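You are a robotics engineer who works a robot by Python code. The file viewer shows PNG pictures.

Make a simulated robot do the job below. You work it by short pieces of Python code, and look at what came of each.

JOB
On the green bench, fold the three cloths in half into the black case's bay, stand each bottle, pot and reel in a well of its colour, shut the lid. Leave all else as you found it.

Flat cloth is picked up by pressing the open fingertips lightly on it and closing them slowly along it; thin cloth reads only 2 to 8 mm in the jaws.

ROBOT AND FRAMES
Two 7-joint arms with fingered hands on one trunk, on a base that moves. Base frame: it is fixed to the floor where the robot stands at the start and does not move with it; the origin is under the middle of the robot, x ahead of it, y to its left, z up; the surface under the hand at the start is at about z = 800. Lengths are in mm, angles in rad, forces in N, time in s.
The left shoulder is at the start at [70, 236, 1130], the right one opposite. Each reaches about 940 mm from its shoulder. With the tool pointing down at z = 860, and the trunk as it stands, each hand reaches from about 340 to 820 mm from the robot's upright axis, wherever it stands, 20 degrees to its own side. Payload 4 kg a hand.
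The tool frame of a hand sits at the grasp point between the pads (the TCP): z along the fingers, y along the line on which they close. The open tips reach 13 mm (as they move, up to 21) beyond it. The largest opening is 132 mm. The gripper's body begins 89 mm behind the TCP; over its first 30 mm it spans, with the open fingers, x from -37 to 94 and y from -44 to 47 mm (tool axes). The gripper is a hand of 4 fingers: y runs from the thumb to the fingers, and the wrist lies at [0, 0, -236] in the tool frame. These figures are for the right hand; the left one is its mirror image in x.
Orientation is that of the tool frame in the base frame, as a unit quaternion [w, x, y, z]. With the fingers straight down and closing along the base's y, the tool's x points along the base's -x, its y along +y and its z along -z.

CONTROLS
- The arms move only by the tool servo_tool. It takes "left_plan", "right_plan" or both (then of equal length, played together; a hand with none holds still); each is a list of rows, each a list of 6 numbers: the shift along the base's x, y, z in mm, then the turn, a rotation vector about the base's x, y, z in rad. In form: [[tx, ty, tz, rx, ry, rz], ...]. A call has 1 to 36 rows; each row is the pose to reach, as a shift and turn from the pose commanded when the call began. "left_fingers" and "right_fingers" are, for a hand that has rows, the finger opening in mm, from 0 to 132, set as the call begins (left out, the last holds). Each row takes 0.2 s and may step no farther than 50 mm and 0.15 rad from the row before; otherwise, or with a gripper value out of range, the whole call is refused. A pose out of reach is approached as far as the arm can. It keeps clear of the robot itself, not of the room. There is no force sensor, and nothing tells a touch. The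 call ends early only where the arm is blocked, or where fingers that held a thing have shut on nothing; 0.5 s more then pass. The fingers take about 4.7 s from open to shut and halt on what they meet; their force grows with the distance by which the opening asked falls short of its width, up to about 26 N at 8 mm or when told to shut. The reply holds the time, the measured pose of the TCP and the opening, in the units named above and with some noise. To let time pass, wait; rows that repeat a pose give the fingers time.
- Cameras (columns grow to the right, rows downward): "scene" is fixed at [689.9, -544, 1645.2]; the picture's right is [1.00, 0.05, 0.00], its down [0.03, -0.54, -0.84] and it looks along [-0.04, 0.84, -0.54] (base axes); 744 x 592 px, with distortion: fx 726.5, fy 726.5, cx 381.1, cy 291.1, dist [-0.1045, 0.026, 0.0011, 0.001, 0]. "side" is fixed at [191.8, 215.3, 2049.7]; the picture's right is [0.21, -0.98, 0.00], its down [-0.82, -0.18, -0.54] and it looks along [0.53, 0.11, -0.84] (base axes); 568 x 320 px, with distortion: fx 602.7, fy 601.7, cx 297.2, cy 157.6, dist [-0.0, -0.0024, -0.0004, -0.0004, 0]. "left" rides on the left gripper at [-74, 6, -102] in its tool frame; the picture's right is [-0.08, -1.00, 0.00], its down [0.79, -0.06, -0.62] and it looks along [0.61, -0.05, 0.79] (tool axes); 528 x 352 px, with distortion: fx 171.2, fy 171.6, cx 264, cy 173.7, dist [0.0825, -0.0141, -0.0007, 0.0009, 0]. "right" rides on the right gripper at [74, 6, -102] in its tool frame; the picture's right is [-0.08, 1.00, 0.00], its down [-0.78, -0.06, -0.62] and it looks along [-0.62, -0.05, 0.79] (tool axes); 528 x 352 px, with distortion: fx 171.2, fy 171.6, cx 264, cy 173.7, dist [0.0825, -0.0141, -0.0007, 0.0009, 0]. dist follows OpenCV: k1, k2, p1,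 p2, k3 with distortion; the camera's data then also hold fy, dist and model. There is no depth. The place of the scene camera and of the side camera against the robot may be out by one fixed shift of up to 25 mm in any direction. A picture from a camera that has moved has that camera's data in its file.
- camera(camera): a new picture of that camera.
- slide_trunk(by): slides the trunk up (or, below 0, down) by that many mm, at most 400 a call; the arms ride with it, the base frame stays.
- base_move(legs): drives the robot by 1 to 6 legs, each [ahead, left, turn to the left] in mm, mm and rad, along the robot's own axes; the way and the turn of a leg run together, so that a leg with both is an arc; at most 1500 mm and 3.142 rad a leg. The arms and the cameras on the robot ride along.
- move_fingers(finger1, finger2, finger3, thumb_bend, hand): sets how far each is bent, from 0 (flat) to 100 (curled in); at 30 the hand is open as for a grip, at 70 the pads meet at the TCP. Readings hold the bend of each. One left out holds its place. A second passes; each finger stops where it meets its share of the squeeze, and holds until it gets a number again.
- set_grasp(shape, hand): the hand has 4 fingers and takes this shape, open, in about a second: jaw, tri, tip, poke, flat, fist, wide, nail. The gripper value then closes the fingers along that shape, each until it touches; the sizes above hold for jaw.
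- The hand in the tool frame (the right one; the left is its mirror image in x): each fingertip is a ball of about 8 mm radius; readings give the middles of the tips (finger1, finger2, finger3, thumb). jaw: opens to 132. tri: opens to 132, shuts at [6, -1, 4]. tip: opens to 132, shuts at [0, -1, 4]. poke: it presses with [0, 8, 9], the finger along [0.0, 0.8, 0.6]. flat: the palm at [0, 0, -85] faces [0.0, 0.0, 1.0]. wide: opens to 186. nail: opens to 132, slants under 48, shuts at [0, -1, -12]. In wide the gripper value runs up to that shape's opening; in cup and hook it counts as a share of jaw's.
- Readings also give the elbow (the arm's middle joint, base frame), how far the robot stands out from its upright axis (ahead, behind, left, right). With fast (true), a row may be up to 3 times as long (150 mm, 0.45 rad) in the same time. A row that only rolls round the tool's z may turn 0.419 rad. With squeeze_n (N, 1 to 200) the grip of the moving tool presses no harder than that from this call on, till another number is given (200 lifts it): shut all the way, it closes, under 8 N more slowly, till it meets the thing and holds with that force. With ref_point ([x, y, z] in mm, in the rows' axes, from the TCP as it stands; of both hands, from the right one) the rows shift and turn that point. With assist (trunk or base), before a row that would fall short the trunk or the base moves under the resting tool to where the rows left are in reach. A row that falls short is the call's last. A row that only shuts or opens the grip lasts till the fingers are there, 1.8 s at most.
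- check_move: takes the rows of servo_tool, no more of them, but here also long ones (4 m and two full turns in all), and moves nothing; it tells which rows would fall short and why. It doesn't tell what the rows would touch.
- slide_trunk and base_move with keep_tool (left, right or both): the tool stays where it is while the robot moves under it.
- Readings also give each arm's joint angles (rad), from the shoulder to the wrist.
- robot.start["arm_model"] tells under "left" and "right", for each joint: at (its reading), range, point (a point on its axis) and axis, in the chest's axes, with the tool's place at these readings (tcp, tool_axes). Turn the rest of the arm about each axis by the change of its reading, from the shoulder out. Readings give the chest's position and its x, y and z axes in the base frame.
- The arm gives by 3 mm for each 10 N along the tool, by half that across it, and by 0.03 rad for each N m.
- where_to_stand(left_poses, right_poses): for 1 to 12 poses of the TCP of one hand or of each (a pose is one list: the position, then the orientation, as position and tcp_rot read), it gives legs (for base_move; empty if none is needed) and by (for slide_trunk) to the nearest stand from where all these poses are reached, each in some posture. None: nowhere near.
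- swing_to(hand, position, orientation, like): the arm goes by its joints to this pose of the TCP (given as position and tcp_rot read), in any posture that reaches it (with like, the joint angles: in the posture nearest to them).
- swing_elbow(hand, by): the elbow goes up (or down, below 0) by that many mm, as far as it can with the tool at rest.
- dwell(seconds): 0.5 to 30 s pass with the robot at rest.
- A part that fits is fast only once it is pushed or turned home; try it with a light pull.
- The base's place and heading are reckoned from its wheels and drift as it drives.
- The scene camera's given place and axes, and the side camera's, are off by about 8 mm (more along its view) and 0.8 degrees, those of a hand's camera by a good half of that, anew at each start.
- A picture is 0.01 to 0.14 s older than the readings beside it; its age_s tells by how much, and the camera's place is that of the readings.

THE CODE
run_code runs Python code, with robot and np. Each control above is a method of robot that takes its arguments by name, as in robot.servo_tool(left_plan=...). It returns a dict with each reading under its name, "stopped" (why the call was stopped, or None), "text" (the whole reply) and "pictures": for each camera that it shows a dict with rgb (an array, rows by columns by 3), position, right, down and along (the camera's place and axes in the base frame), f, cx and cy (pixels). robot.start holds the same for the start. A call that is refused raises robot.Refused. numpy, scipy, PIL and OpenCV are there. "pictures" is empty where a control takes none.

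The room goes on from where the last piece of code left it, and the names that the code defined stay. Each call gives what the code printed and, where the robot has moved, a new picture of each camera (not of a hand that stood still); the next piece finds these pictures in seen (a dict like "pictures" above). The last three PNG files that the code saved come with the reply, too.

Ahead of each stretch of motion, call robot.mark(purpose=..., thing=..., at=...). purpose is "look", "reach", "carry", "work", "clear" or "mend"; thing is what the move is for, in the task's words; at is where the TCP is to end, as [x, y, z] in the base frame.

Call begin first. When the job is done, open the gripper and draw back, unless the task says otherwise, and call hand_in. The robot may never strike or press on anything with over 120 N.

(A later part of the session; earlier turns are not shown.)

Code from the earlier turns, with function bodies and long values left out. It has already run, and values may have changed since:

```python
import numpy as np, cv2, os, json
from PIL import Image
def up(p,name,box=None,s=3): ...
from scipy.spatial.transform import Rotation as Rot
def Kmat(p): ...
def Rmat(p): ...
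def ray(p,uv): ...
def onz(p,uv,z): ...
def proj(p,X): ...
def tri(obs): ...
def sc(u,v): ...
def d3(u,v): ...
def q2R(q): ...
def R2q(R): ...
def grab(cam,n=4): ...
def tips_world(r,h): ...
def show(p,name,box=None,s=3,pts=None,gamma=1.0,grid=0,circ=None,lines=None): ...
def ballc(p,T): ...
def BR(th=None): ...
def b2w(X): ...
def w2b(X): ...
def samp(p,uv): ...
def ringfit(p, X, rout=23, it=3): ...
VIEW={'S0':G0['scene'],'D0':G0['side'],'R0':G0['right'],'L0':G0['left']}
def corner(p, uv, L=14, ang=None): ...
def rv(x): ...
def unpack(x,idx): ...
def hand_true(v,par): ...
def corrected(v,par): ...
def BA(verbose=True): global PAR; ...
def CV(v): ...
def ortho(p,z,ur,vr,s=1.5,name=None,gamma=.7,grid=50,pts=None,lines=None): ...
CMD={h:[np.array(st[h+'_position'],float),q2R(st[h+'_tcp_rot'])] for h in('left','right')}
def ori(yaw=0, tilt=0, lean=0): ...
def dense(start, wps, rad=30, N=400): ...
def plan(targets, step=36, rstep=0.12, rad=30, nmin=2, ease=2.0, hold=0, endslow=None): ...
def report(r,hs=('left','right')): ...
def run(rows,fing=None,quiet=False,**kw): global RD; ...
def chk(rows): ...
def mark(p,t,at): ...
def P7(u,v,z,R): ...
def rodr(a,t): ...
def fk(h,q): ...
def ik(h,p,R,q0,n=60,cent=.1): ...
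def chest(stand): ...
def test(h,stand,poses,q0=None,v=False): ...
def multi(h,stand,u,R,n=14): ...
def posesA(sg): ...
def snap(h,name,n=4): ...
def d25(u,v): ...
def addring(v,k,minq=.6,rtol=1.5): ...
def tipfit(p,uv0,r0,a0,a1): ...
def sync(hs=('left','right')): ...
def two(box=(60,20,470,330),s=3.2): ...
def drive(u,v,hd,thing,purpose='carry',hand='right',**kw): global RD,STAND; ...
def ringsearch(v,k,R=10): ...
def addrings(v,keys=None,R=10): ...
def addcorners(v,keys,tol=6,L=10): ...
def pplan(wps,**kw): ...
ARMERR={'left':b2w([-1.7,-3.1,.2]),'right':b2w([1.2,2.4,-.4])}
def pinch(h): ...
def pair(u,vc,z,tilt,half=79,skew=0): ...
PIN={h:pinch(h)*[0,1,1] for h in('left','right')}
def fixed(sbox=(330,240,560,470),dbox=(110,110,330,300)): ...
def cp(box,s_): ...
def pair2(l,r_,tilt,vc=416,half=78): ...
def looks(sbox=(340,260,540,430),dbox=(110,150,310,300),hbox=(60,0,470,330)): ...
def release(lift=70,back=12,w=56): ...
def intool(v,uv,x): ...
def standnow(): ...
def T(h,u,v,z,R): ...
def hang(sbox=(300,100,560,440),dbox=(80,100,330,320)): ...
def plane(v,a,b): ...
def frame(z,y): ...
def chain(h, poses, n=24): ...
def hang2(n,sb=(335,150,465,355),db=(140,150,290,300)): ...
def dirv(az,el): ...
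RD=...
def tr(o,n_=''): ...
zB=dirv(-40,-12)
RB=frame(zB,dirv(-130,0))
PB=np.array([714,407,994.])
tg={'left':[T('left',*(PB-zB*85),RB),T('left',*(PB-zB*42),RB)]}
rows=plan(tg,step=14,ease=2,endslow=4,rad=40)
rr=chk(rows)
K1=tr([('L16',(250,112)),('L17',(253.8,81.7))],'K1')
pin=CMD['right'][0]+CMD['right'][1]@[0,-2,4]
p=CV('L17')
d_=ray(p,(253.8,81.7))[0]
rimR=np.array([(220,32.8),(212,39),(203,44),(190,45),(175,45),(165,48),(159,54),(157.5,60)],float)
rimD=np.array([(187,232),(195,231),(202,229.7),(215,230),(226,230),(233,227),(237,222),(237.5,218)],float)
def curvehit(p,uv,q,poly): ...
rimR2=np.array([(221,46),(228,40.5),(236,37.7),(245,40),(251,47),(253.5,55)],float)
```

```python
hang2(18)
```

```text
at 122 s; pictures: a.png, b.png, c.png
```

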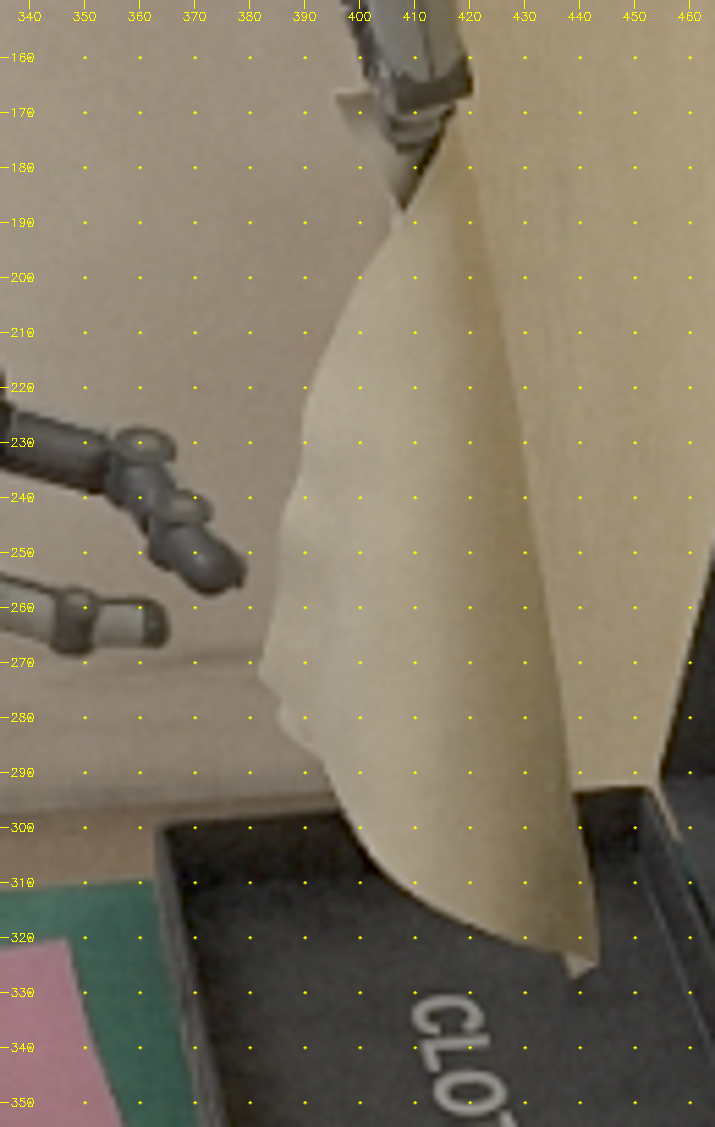

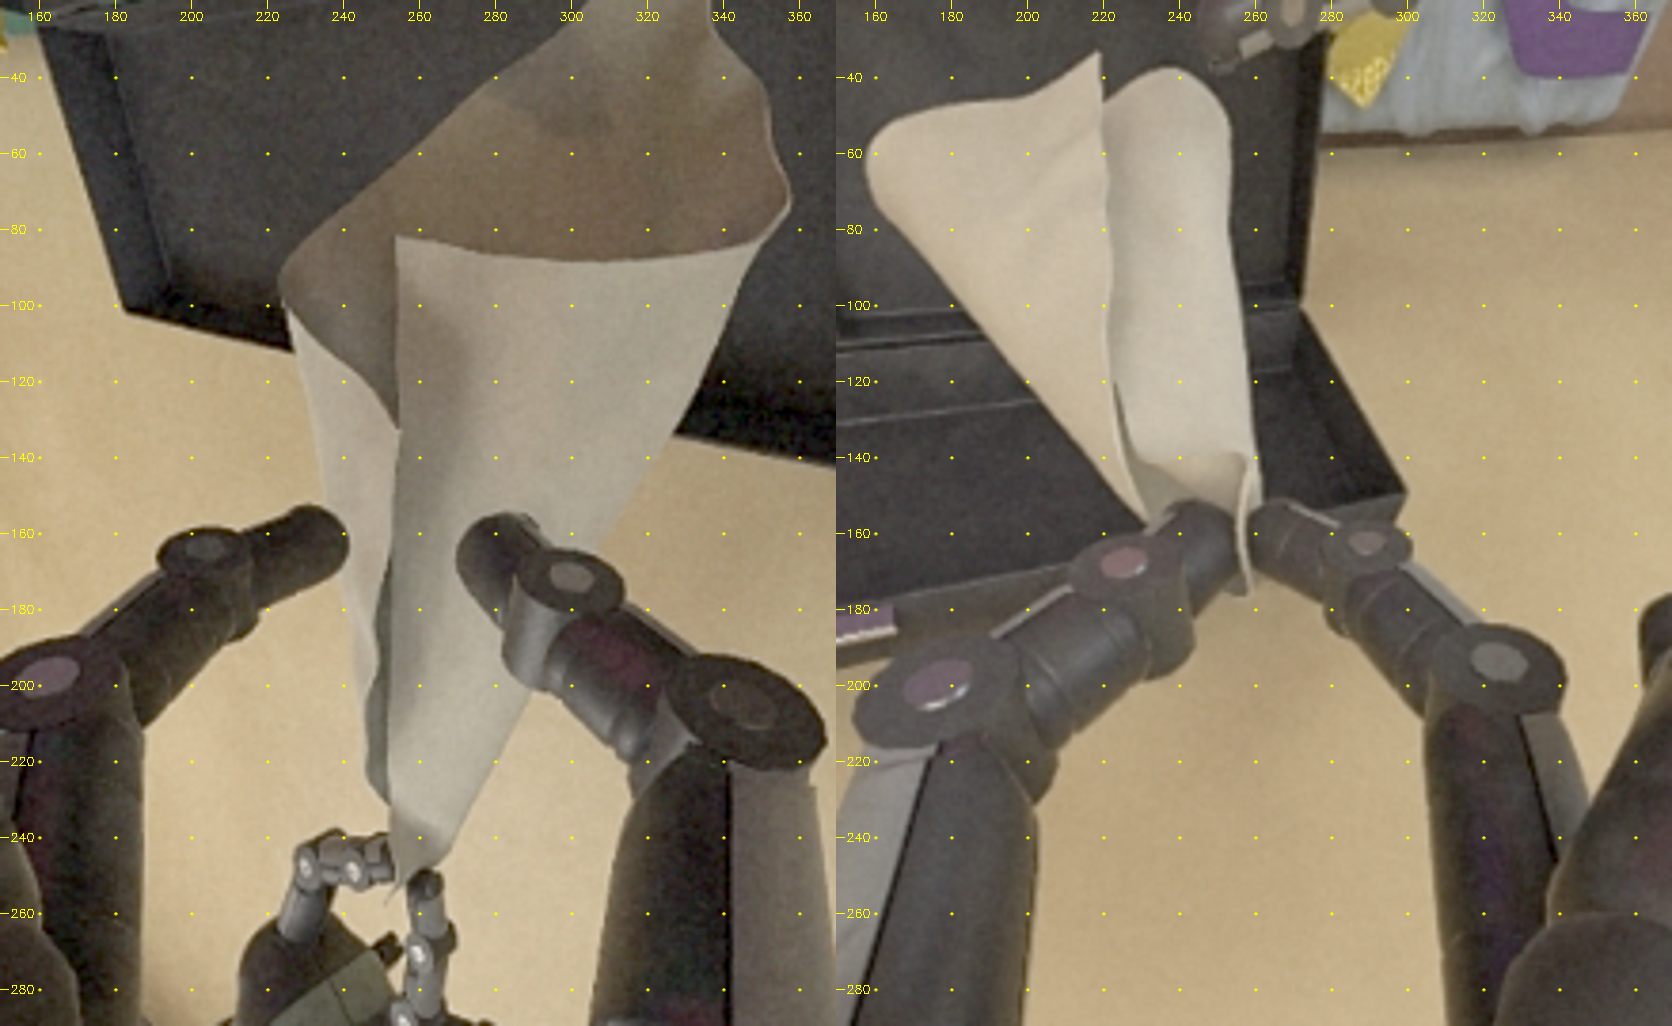

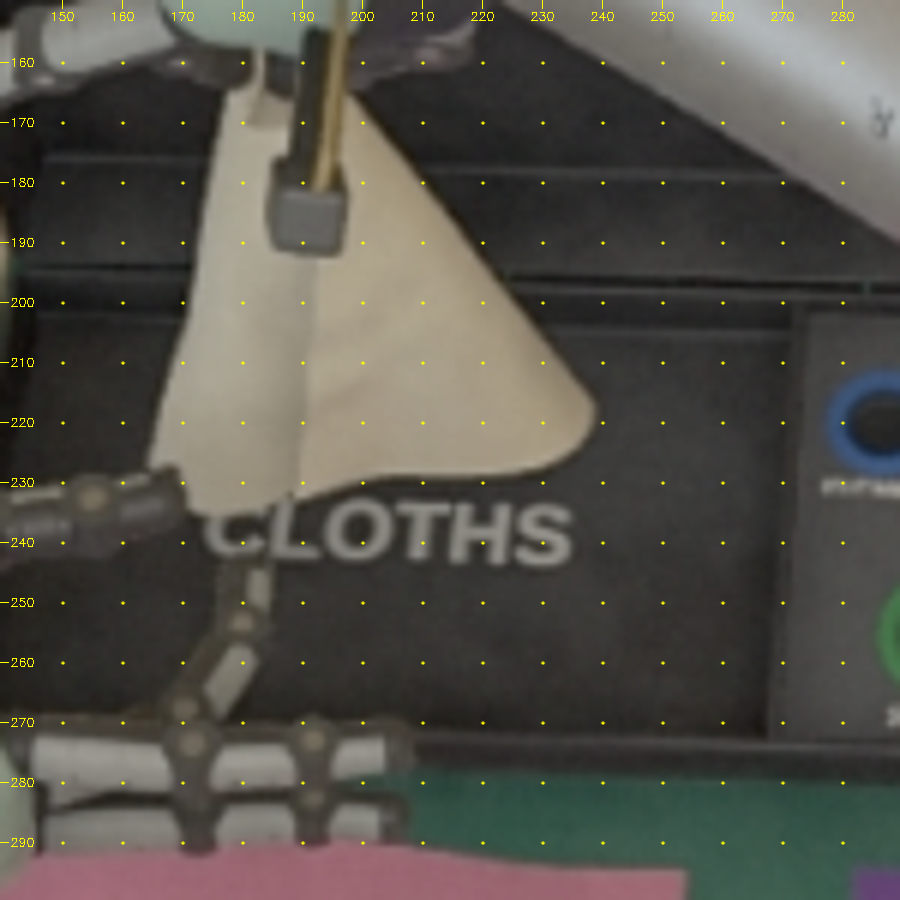

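```python
show(VIEW['S18'],'a.png',None,1.6,gamma=.7)
show(VIEW['D18'],'b.png',None,2.4,gamma=.7)
Image.fromarray(np.concatenate([show(VIEW['L18'],None,None,2,gamma=.6),show(VIEW['R18'],None,None,2,gamma=.6)],0)).save('c.png')
print(PIN, ARMERR)
print({k:v for k,v in RD.items() if k not in('pictures','text')})
```

```text
{'left': array([ 0. , 16.7,  2.9]), 'right': array([-0. ,  8.9,  2.9])} {'left': array([-1.2, -3.3,  0.2]), 'right': array([ 0.8,  2.6, -0.4])}
{'stopped': None, 'time': 121.4, 'left_position': [603.2, 541.5, 1002.9], 'left_tcp_rot': [0.167, 0.75, -0.207, 0.606], 'left_gripper_width': 21.6, 'left_shape': 'tip', 'left_bend': [3.0, 63.0, 1.0, 64.0], 'left_fingertips': [[-23.4, 99.4, -9.4], [-0.5, 19.3, 5.1], [23.3, 101.4, -13.6], [0.1, -20.2, 3.9]], 'left_joint angles': [0.463, 1.166, -0.911, 2.035, -0.038, 0.005, -0.524], 'left_elbow': [84.0, 806.0, 1136.0], 'right_position': [672.9, 512.9, 1185.5], 'right_tcp_rot': [0.075, -0.136, 0.971, 0.182], 'right_gripper_width': 0.0, 'right_shape': 'tip', 'right_bend': [19.0, 71.0, 18.0, 70.0], 'right_fingertips': [[23.0, 86.3, 0.0], [0.7, 5.8, 5.7], [-23.1, 86.4, -1.1], [-0.5, -11.0, 4.7]], 'right_joint angles': [2.175, -0.012, -2.007, 1.124, -0.956, 0.665, 1.358], 'right_elbow': [477.0, 138.1, 1457.0], "left joints allow a turn about the tool's z of": [2.443, -3.665], 'trunk travel left (down, up)': [-750.0, 190.0], 'robot x, y, heading': [77.1, 239.3, 0.267], 'stands out': [680.0, 290.0, 630.0, 300.0], 'chest position': [77.7, 242.0, 1270.1], 'chest axes': [[0.965, 0.2621, -0.0035], [-0.2622, 0.965, -0.0017], [0.0029, 0.0025, 1.0]]}
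at 122 s; pictures: a.png, b.png, c.png
```

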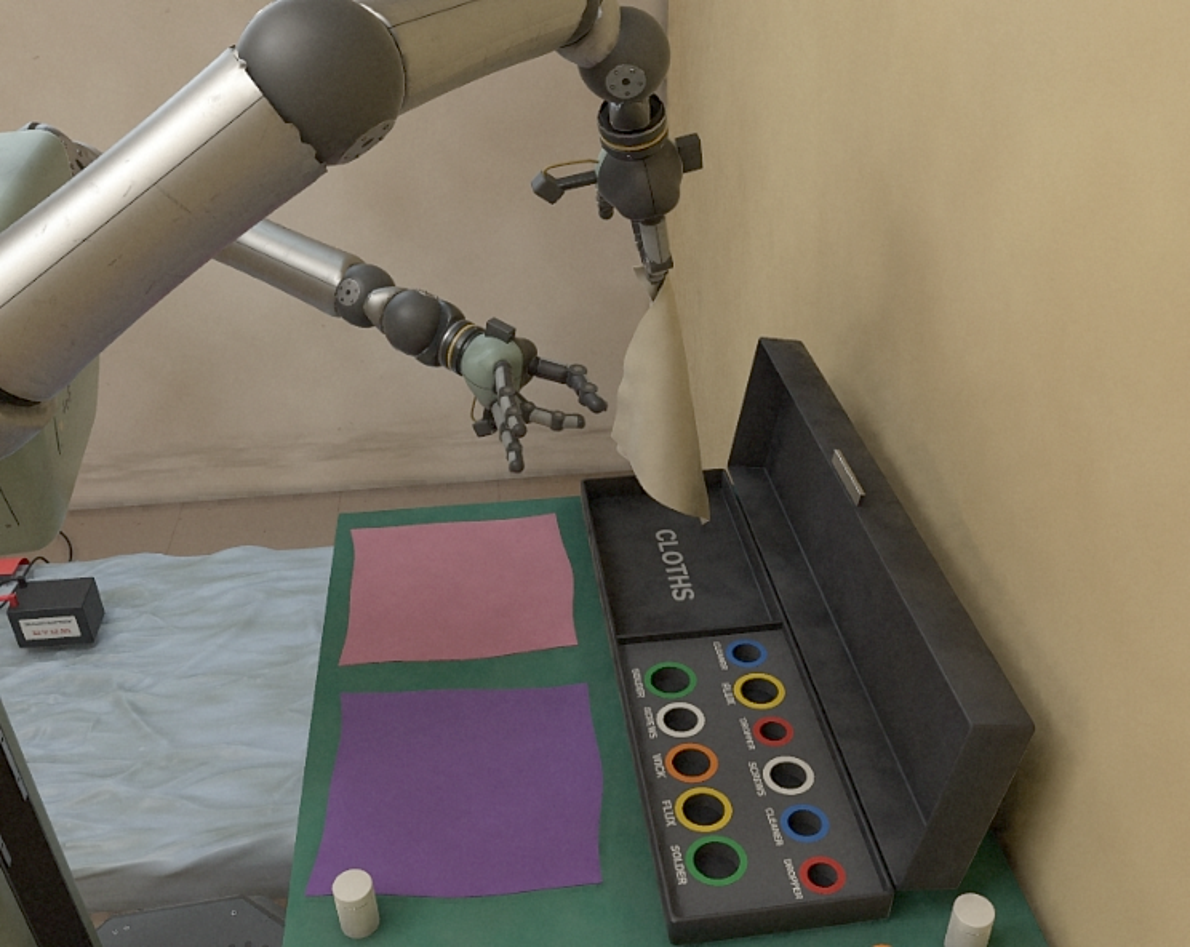

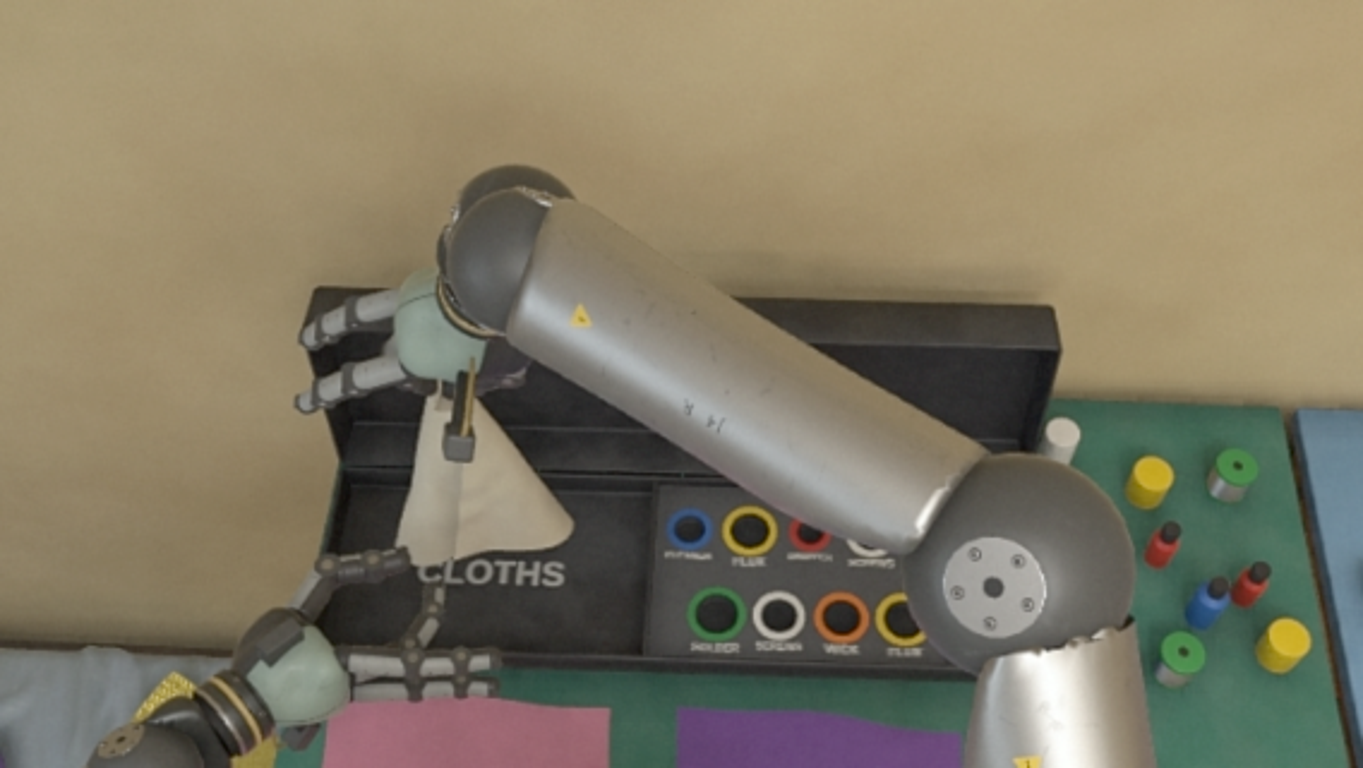

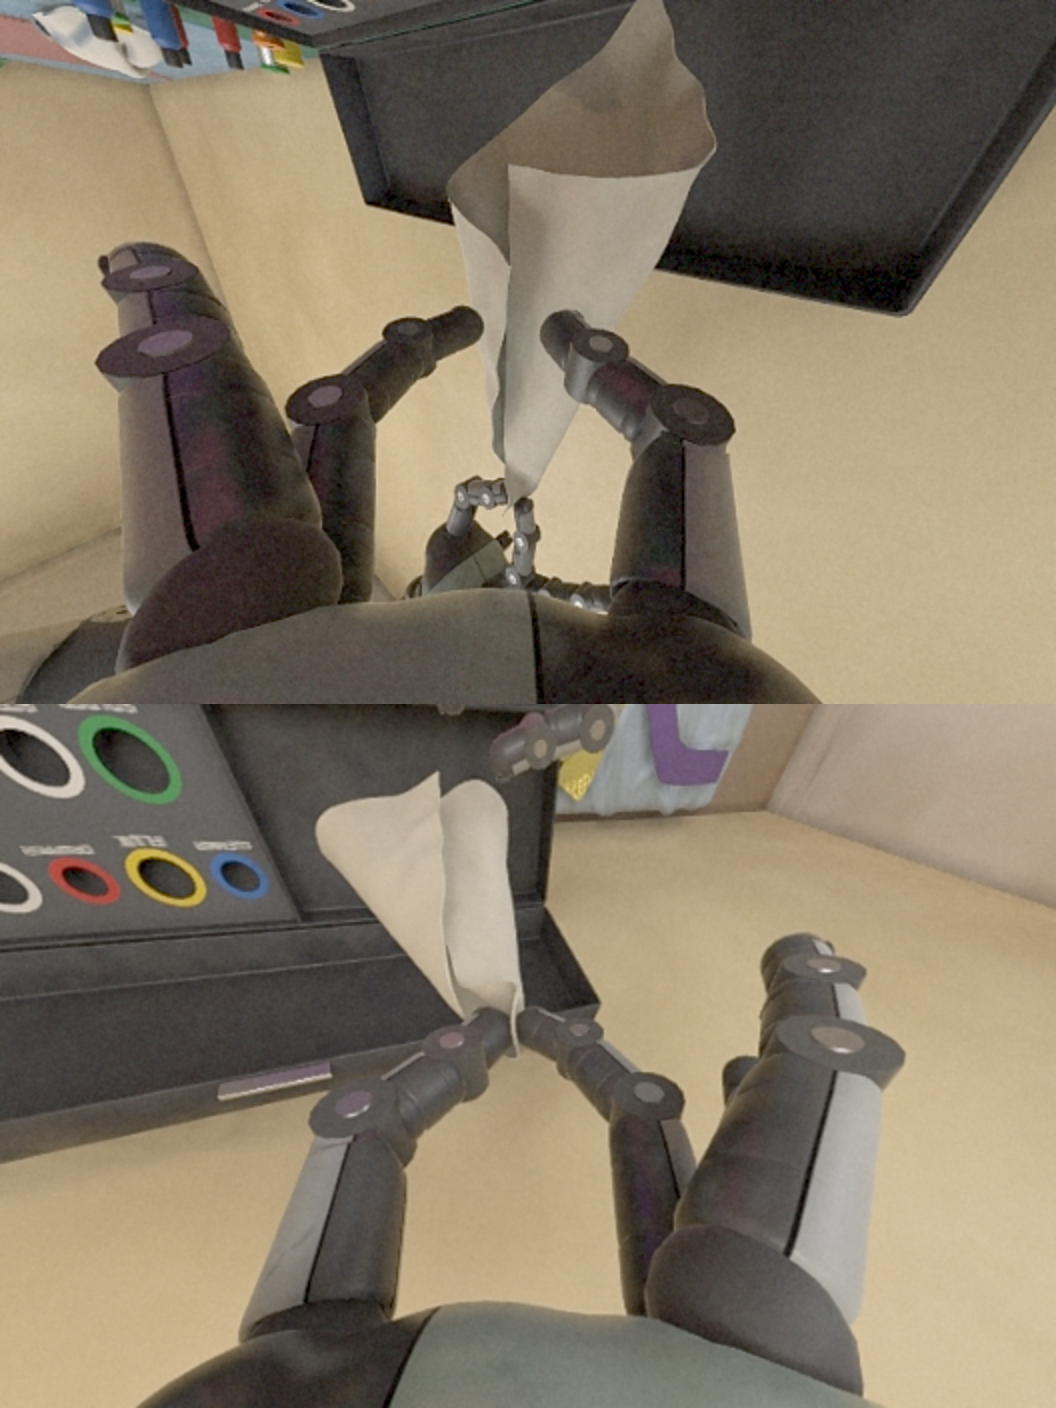

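```python
S=standnow(); print(S)
Rr0=CMD['right'][1]; pr=w2b(CMD['right'][0]); print(pr)
for d in (-35,-50,-65,-80):
    print(d); test('right',S,[(pr,rv([0,0,np.radians(d*k)])@Rr0) for k in (.5,1)],v=True)
for az,el in ((0,15),(10,15),(20,15),(10,25),(0,25),(-10,25)):
    R=frame(dirv(az,el),dirv(az-90,0)); print(az,el)
    test('left',S,[([665,395,940],R),([725,395,955],R)],v=True)
print(robot.start['arm_model']['left'])
```

```text
(np.float64(114.75837012499916), np.float64(223.69491832907985), np.float64(5.997973129992981), 140.0999999999999)
[ 746.8  397.6 1185.4]
-35
right [ 746.8  397.6 1185.4] q [2.13, -0.01, -1.87, 1.16, -1.13, 0.46, 1.61] err 0 margin 0.34 j5 elbow [ 506.2   64.4 1448.5]
right [ 746.8  397.6 1185.4] q [2.15, -0.08, -1.87, 1.15, -1.2, 0.38, 1.92] err 0 margin 0.26 j5 elbow [ 498.3   85.6 1452.2]
-50
right [ 746.8  397.6 1185.4] q [2.14, -0.03, -1.87, 1.17, -1.15, 0.42, 1.75] err 0 margin 0.31 j5 elbow [ 503.    71.8 1450.8]
right [ 746.8  397.6 1185.4] q [2.17, -0.16, -1.91, 1.08, -1.27, 0.38, 2.15] err 0 margin 0.20 j5 elbow [ 486.8  114.3 1454. ]
-65
right [ 746.8  397.6 1185.4] q [2.15, -0.06, -1.88, 1.16, -1.18, 0.39, 1.88] err 0 margin 0.28 j5 elbow [ 499.1   81.8 1452.8]
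right [ 746.8  397.6 1185.4] q [2.19, -0.28, -1.98, 0.95, -1.34, 0.43, 2.35] err 0 margin 0.12 j2 elbow [ 471.5  151.6 1449. ]
-80
right [ 746.8  397.6 1185.4] q [2.16, -0.1, -1.89, 1.13, -1.22, 0.38, 2.0] err 0 margin 0.25 j5 elbow [ 494.2   94.3 1454.2]
right [ 746.8  397.6 1185.4] q [2.16, -0.4, -2.02, 0.75, -1.47, 0.46, 2.48] err 7 margin 0.00 j2 elbow [ 459.3  187.8 1430.9]
0 15
left [665, 395, 940] q [0.0, 0.42, -0.94, 1.76, 0.92, 0.17, -1.29] err 0 margin 0.54 j5 elbow [171.8 589.4 944.1]
left [725, 395, 955] q [0.1, 0.35, -0.86, 1.67, 0.81, 0.12, -1.27] err 0 margin 0.65 j5 elbow [209.2 571.1 940.8]
10 15
left [665, 395, 940] q [-0.04, 0.25, -0.89, 1.71, 1.0, 0.2, -1.42] err 0 margin 0.46 j5 elbow [165.9 533.1 928.3]
left [725, 395, 955] q [0.06, 0.18, -0.8, 1.61, 0.9, 0.15, -1.42] err 0 margin 0.57 j5 elbow [205.1 513.1 927.5]
20 15
left [665, 395, 940] q [-0.06, 0.07, -0.82, 1.62, 1.07, 0.27, -1.53] err 0 margin 0.39 j5 elbow [166.1 471.4 922.2]
left [725, 395, 955] q [0.06, 0.0, -0.74, 1.52, 0.99, 0.23, -1.54] err 0 margin 0.40 j2 elbow [210.  453.4 925.5]
10 25
left [665, 395, 940] q [-0.02, 0.18, -0.83, 1.53, 1.01, 0.46, -1.33] err 0 margin 0.46 j5 elbow [173.7 510.5 924.9]
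left [725, 395, 955] q [0.08, 0.11, -0.75, 1.44, 0.9, 0.43, -1.34] err 0 margin 0.51 j2 elbow [214.  491.5 926.6]
0 25
left [665, 395, 940] q [0.0, 0.33, -0.89, 1.58, 0.94, 0.43, -1.21] err 0 margin 0.53 j5 elbow [176.8 560.9 935. ]
left [725, 395, 955] q [0.1, 0.26, -0.81, 1.49, 0.83, 0.4, -1.22] err 0 margin 0.64 j5 elbow [215.1 542.4 934. ]
-10 25
left [665, 395, 940] q [0.04, 0.46, -0.93, 1.6, 0.86, 0.45, -1.08] err 0 margin 0.61 j5 elbow [183.9 603.2 950. ]
left [725, 395, 955] q [0.15, 0.39, -0.87, 1.51, 0.76, 0.41, -1.07] err 0 margin 0.71 j5 elbow [221.8 586.1 947.9]
{'at': [0.09146, 2.4089, 0.0925, 2.11761, -1.21004, 0.7833, -2.44486], 'range': [[-1.15192, 2.96706], [-0.40143, 2.56563], [-2.56563, 2.56563], [0.03491, 2.51327], [-1.46608, 1.46608], [-2.00713, 2.00713], [-3.00197, 3.00197]], 'point': [[66.8, 160.1, 0.8], [66.8, 233.3, 0.9], [59.5, 302.9, 78.2], [73.5, 463.0, 263.3], [333.7, 366.0, 214.8], [369.4, 409.2, 159.9], [369.5, 409.9, 104.9]], 'axis': [[0.0, -1.0, -0.0019], [0.9956, -0.0002, 0.0942], [0.07, -0.6675, -0.7413], [0.1547, 0.7414, -0.653], [-0.4526, -0.5343, -0.7139], [-0.767, 0.6416, 0.0062], [-0.0028, -0.0129, 0.9999]], 'slides': [False, False, False, False, False, False, False], 'tcp': [370.1, 412.3, -76.4], 'tool_axes': [[-1.0, -0.0001, -0.0028], [-0.0002, 0.9999, 0.0129], [0.0028, 0.0129, -0.9999]]}
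at 122 s; pictures: none, as the robot has not moved
```

```python
sync(('left',))
RL=frame(dirv(8,12),dirv(-82,0))
Rr1=rv([0,0,np.radians(-48)])@Rr0
from scipy.spatial.transform import Slerp
def mid(Ra,Rb,t): return Slerp([0,1],Rot.from_matrix([Ra,Rb]))(t).as_matrix()
tg={'left':[T('left',660,425,975,mid(CMD['left'][1],RL,.4)),T('left',655,400,942,RL)],
    'right':[(CMD['right'][0],mid(Rr0,Rr1,.3)),(CMD['right'][0],Rr1)]}
rows=plan(tg,step=25,rstep=.09,ease=3,endslow=4,hold=2)
chk(rows)
mark('mend','tan cloth',tg['left'][-1][0]); r=run(rows,{'left':30})
print(r['left_elbow'],r['left_joint angles'],r['right_joint angles'])
hang2(19)
```

```text
17 every row is in reach
left fingertips at the last pose, as now bent (base frame): [[608.0, 407.0, 917.0], [593.0, 487.0, 943.0], [597.0, 401.0, 962.0], [581.0, 524.0, 943.0]]
right fingertips at the last pose, as now bent (base frame): [[695.0, 596.0, 1210.0], [678.0, 519.0, 1182.0], [732.0, 570.0, 1220.0], [670.0, 505.0, 1177.0]]
t 125.5 rows 17
left uvz [656.2 403.1 942.7] err [-0.5 -0.   0.9] rot [2.1 0.1 3.8] w 29.0 bend [2.0, 61.0, 1.0, 61.0]
right uvz [ 747.3  397.  1185.6] err [ 0.5 -0.6  0.2] rot [-4.6  3.1  6.6] w 0.0 bend [19.0, 71.0, 18.0, 70.0]
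[83.0, 596.0, 940.0] [0.049, 0.387, -1.033, 1.78, 1.115, 0.045, -1.374] [2.18, -0.168, -1.927, 1.059, -1.248, 0.407, 2.103]
at 126 s; pictures: scene, right, left, side, a.png, b.png, c.png
```

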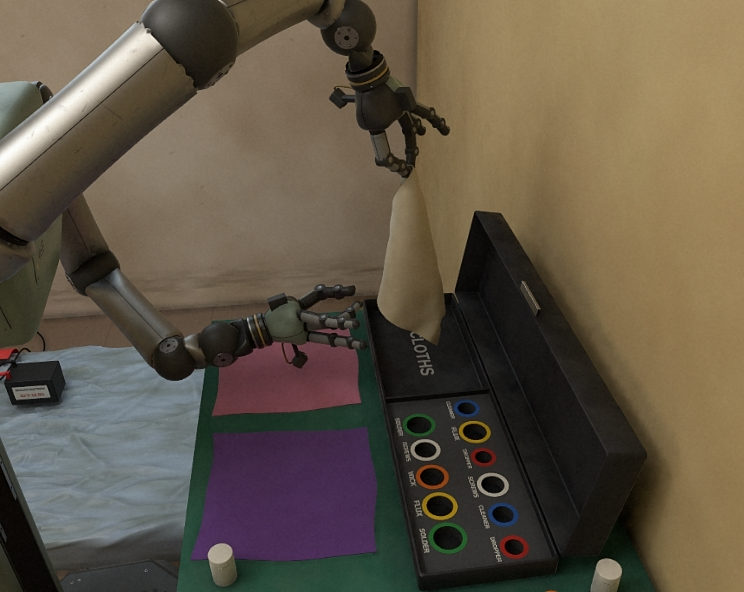

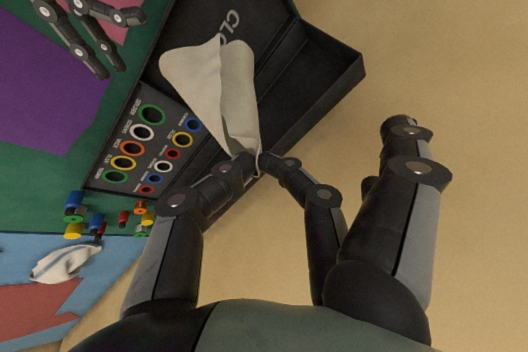

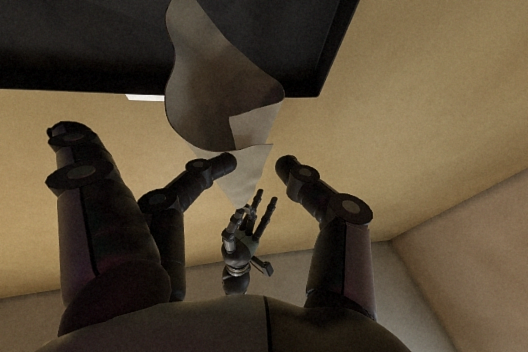

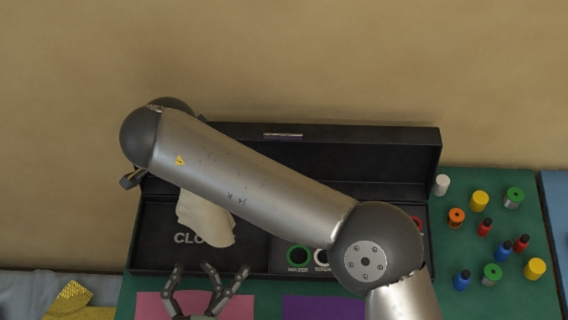

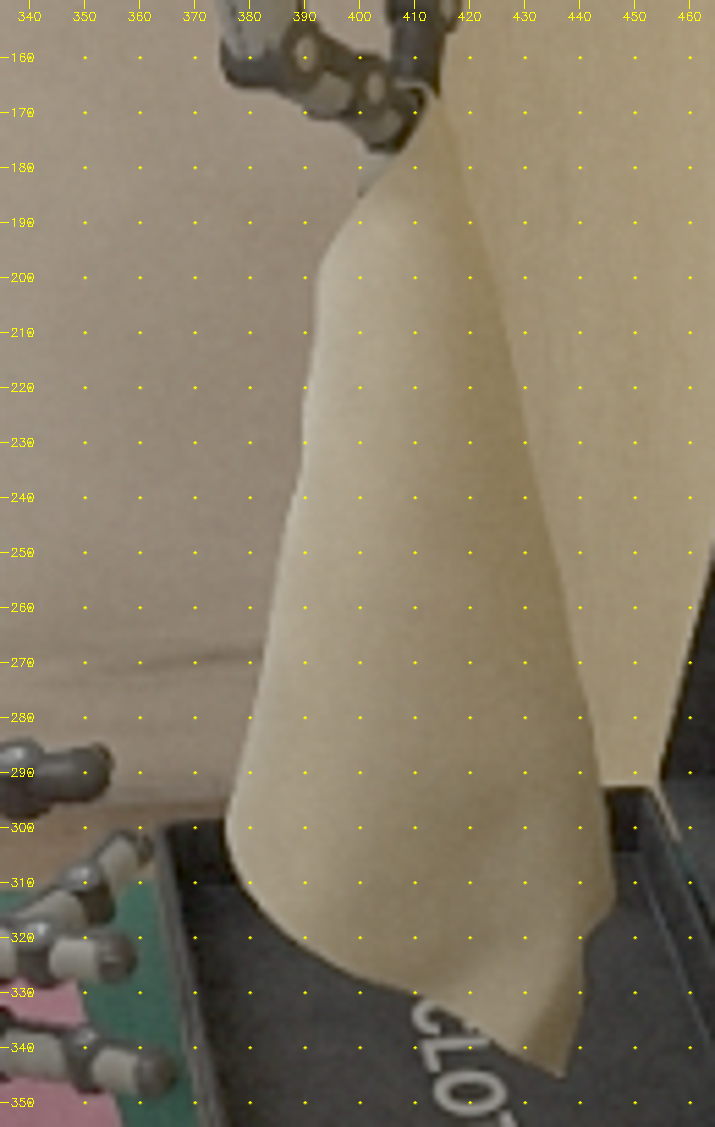

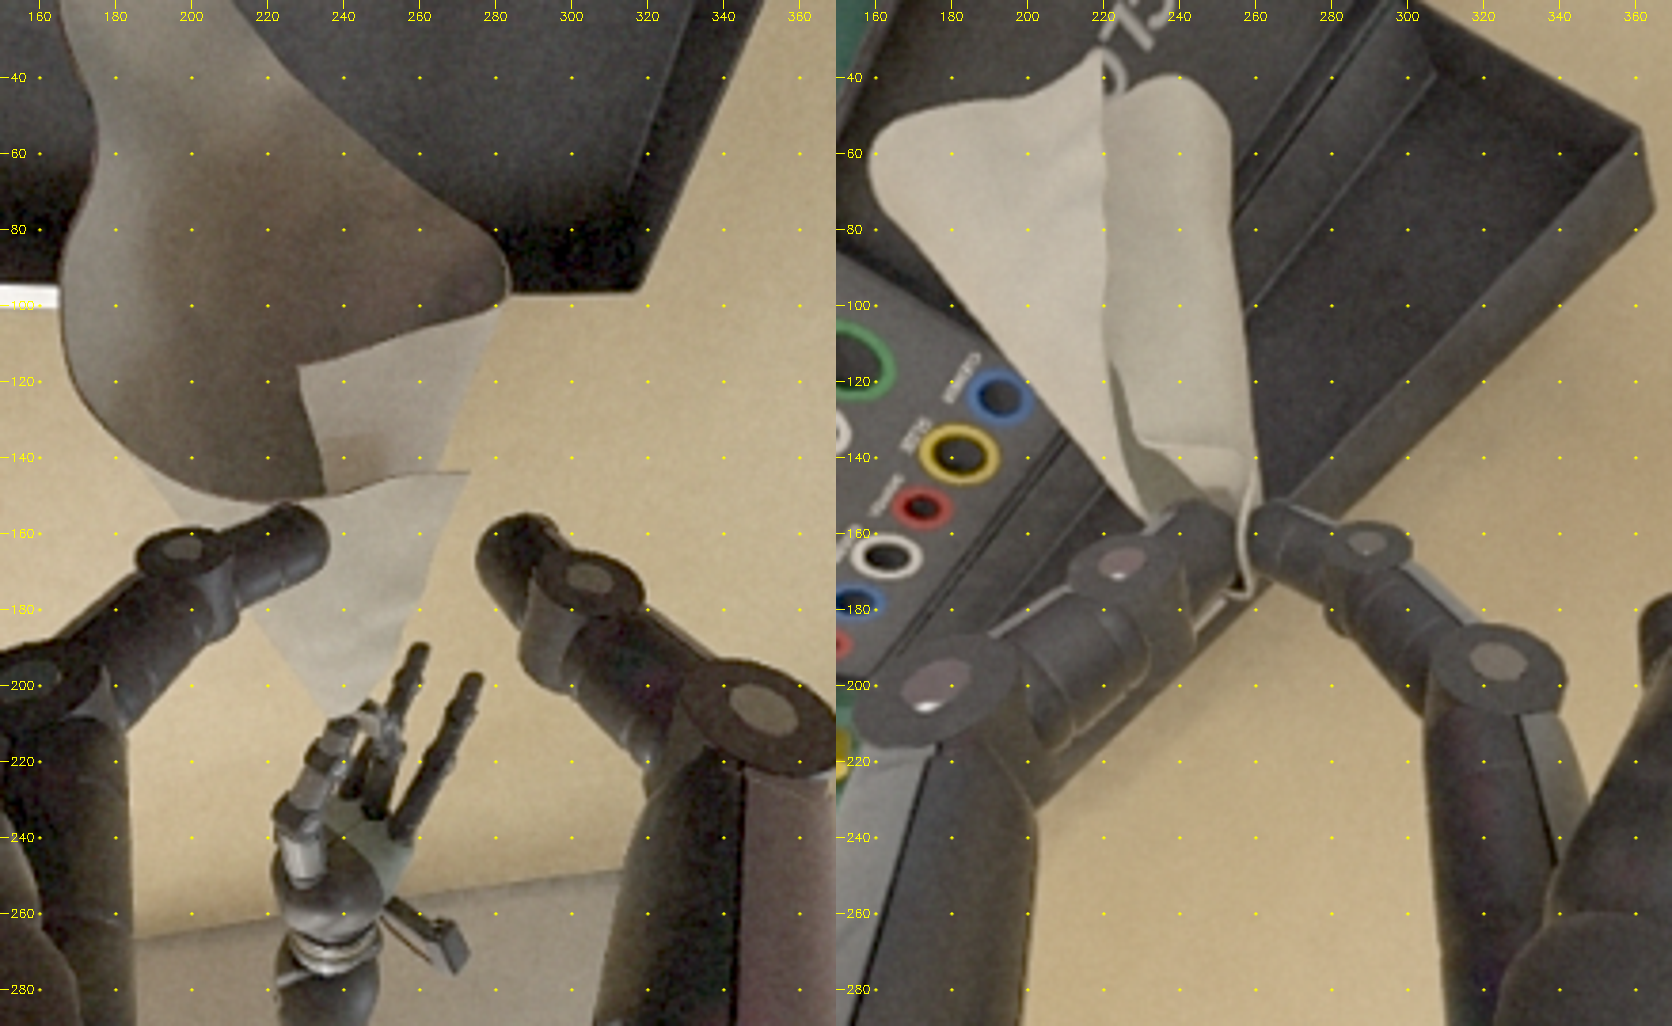

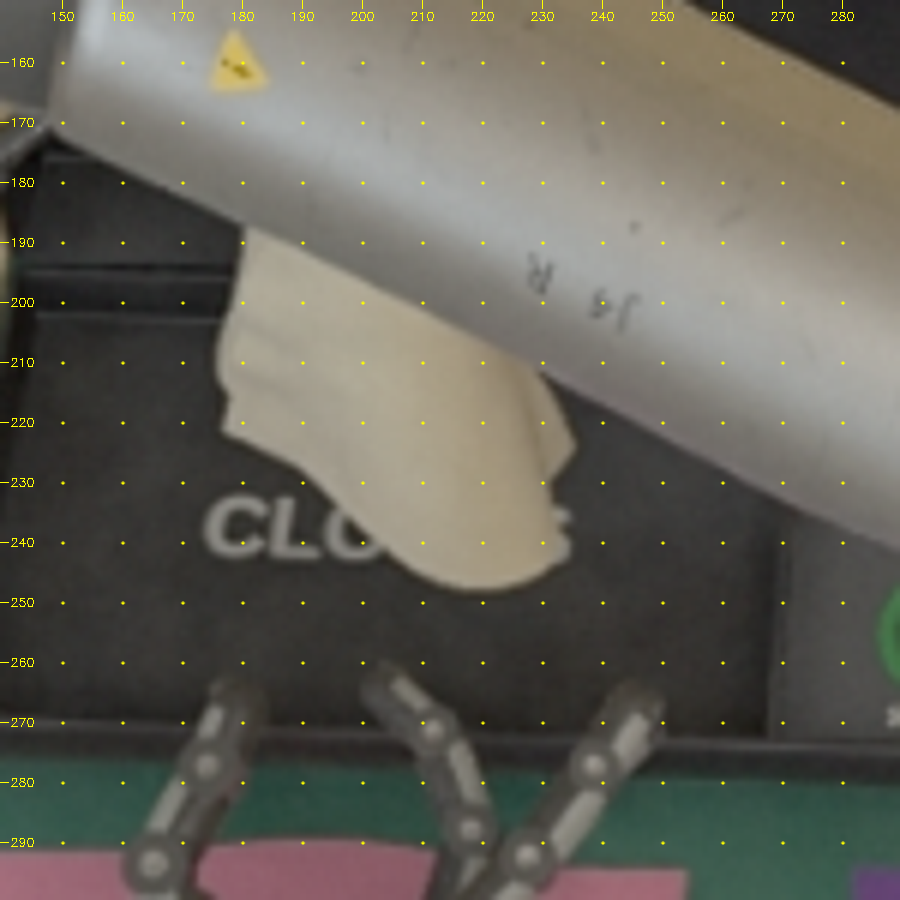

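```python
def rotcam(p,Rm,c):
    q=dict(p); q['position']=Rm@(np.array(p['position'])-c)+c
    for k in('right','down','along'): q[k]=Rm@np.array(p[k])
    return q
cA=CMD['right'][0]+ARMERR['right']
p18=rotcam(CV('L18'),rv([0,0,np.radians(-48)]),cA); p19=CV('L19')
show(VIEW['L19'],'a.png',(200,80,300,170),11,gamma=.6,grid=10)
show(VIEW['L18'],'b.png',(235,60,365,150),9,gamma=.6,grid=10)
for n,a,b in(('K1',(254,82),(228.3,116)),('K2',(254.3,132.5),(273,143.7))):
    X,e=tri([(p18,a),(p19,b)]); print(n,w2b(X),e)
X,e=tri([(CV('D19'),(176.5,222)),(p19,(273,143.7)),(CV('R19'),(219,32))]); print('K2',w2b(X),e)
poly=np.array([(254,82),(270,85),(285,87.5),(305,88.5),(325,87),(345,84),(352,80),(357,73)])
for uv in((240,113),(250,109.5),(260,106),(272,103),(281,100)):
    print(uv,curvehit(p19,uv,p18,poly))
```

```text
K1 [722.9 378.3 943. ] [array([ 0.7, -1.2]), array([0.1, 1.5])]
K2 [726.3 429.3 983.7] [array([ 2. , -2.1]), array([0.4, 2.2])]
K2 [730.2 436.2 984.8] [array([ 2., -1.]), array([5.2, 0.7]), array([-1.7,  1.7])]
(240, 113) (array([662.3, 503.7, 945.3]), np.float64(0.051940198766383595))
(250, 109.5) (array([668.5, 516.1, 946. ]), np.float64(0.1584462272448021))
(260, 106) (array([675.4, 529.5, 946.9]), np.float64(0.16050393245472827))
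(272, 103) (array([679.4, 545.3, 946.7]), np.float64(0.1526188999011747))
(281, 100) (array([683.7, 558.2, 946.4]), np.float64(0.030276061331985196))
at 126 s; pictures: a.png, b.png
```

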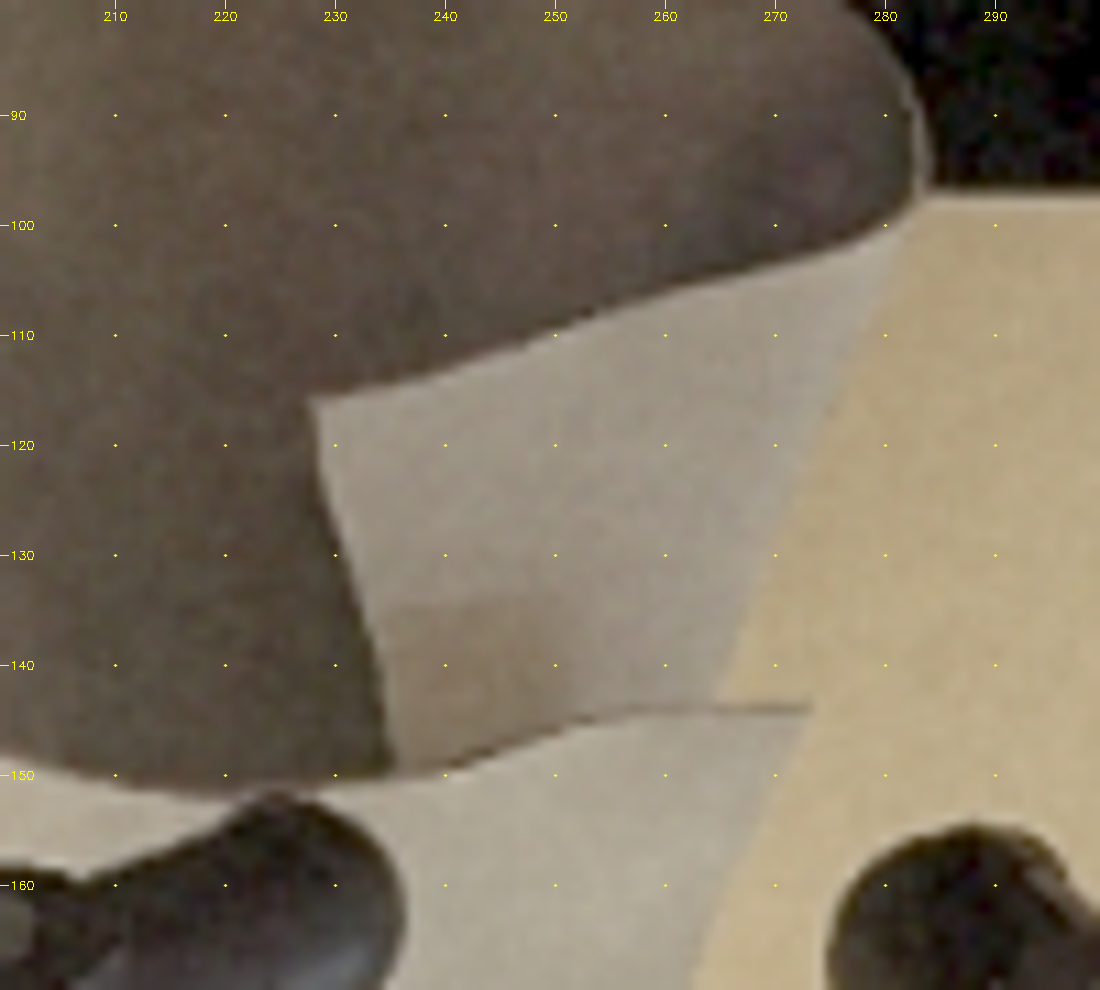

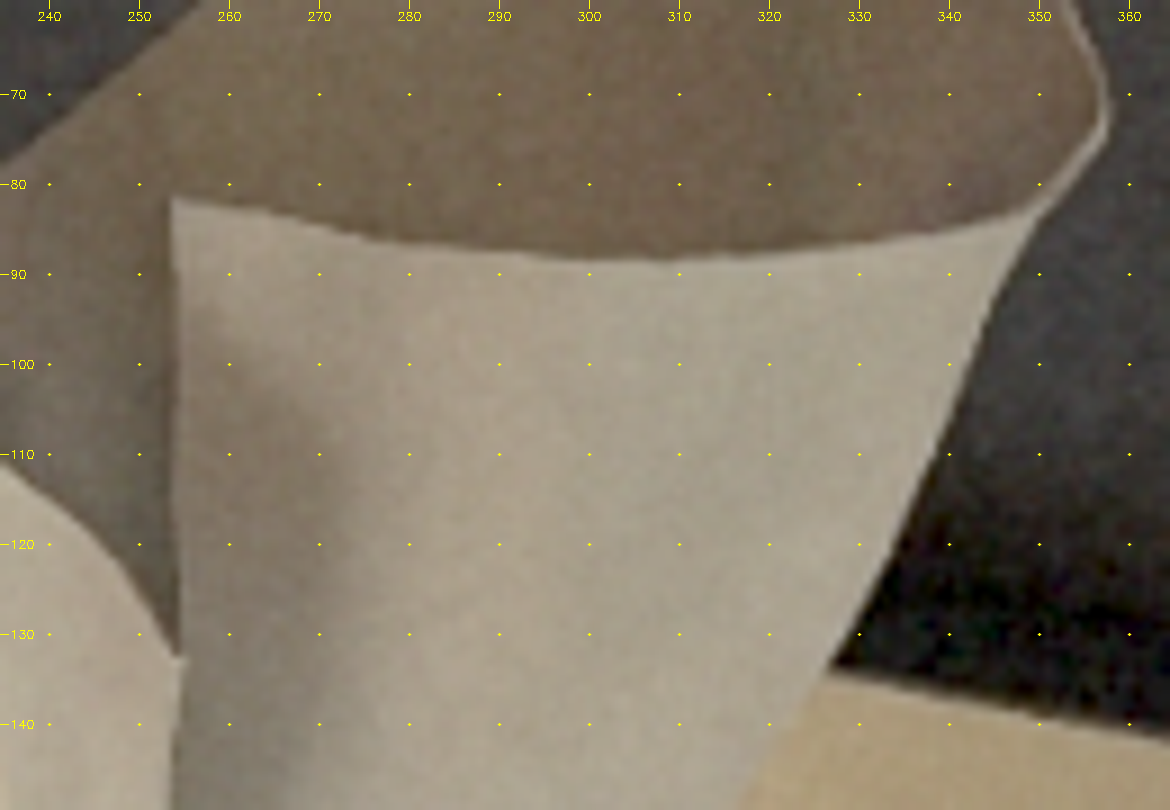

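```python
K1=np.array([723,378.3,943.]); P=K1+15*dirv(45,0)+[0,0,15]
RL=frame(dirv(16,14),dirv(-74,-20))
zt=w2b(RL[:,2]); tc=P-5*zt; print(P,tc)
pre=tc-32*dirv(32,20)
test('left',standnow(),[(pre,RL),(tc,RL)],v=True)
tg={'left':[T('left',*pre,RL),T('left',*tc,RL)]}
rows=plan(tg,step=14,rstep=.08,rad=14,ease=2,endslow=3)
chk(rows)
mark('mend','tan cloth',tg['left'][-1][0]); r=run(rows,{'left':24})
print(r['left_elbow'],r['left_fingertips'])
hang2(20)
```

```text
[733.6 388.9 958. ] [728.9 387.6 956.8]
left [703.4 371.6 945.8] q [0.05, 0.08, -0.87, 1.56, 1.06, 0.18, -1.83] err 0 margin 0.41 j5 elbow [203.8 475.7 924.8]
left [728.9 387.6 956.8] q [0.09, 0.08, -0.8, 1.55, 0.99, 0.15, -1.83] err 0 margin 0.48 j2 elbow [216.  477.9 926.5]
10 every row is in reach
left fingertips at the last pose, as now bent (base frame): [[698.0, 426.0, 900.0], [673.0, 487.0, 951.0], [694.0, 406.0, 942.0], [650.0, 525.0, 965.0]]
t 128.2 rows 10
left uvz [730.7 390.  957.3] err [ 0.1 -0.6  0.7] rot [-3.6  0.6  0.9] w 22.6 bend [3.0, 63.0, 2.0, 63.0]
[159.9, 540.0, 936.1] [[-22.7, 99.8, -9.8], [0.2, 20.1, 5.0], [22.8, 100.7, -10.9], [0.5, -20.7, 3.3]]
at 129 s; pictures: scene, left, side, a.png, b.png, c.png
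```

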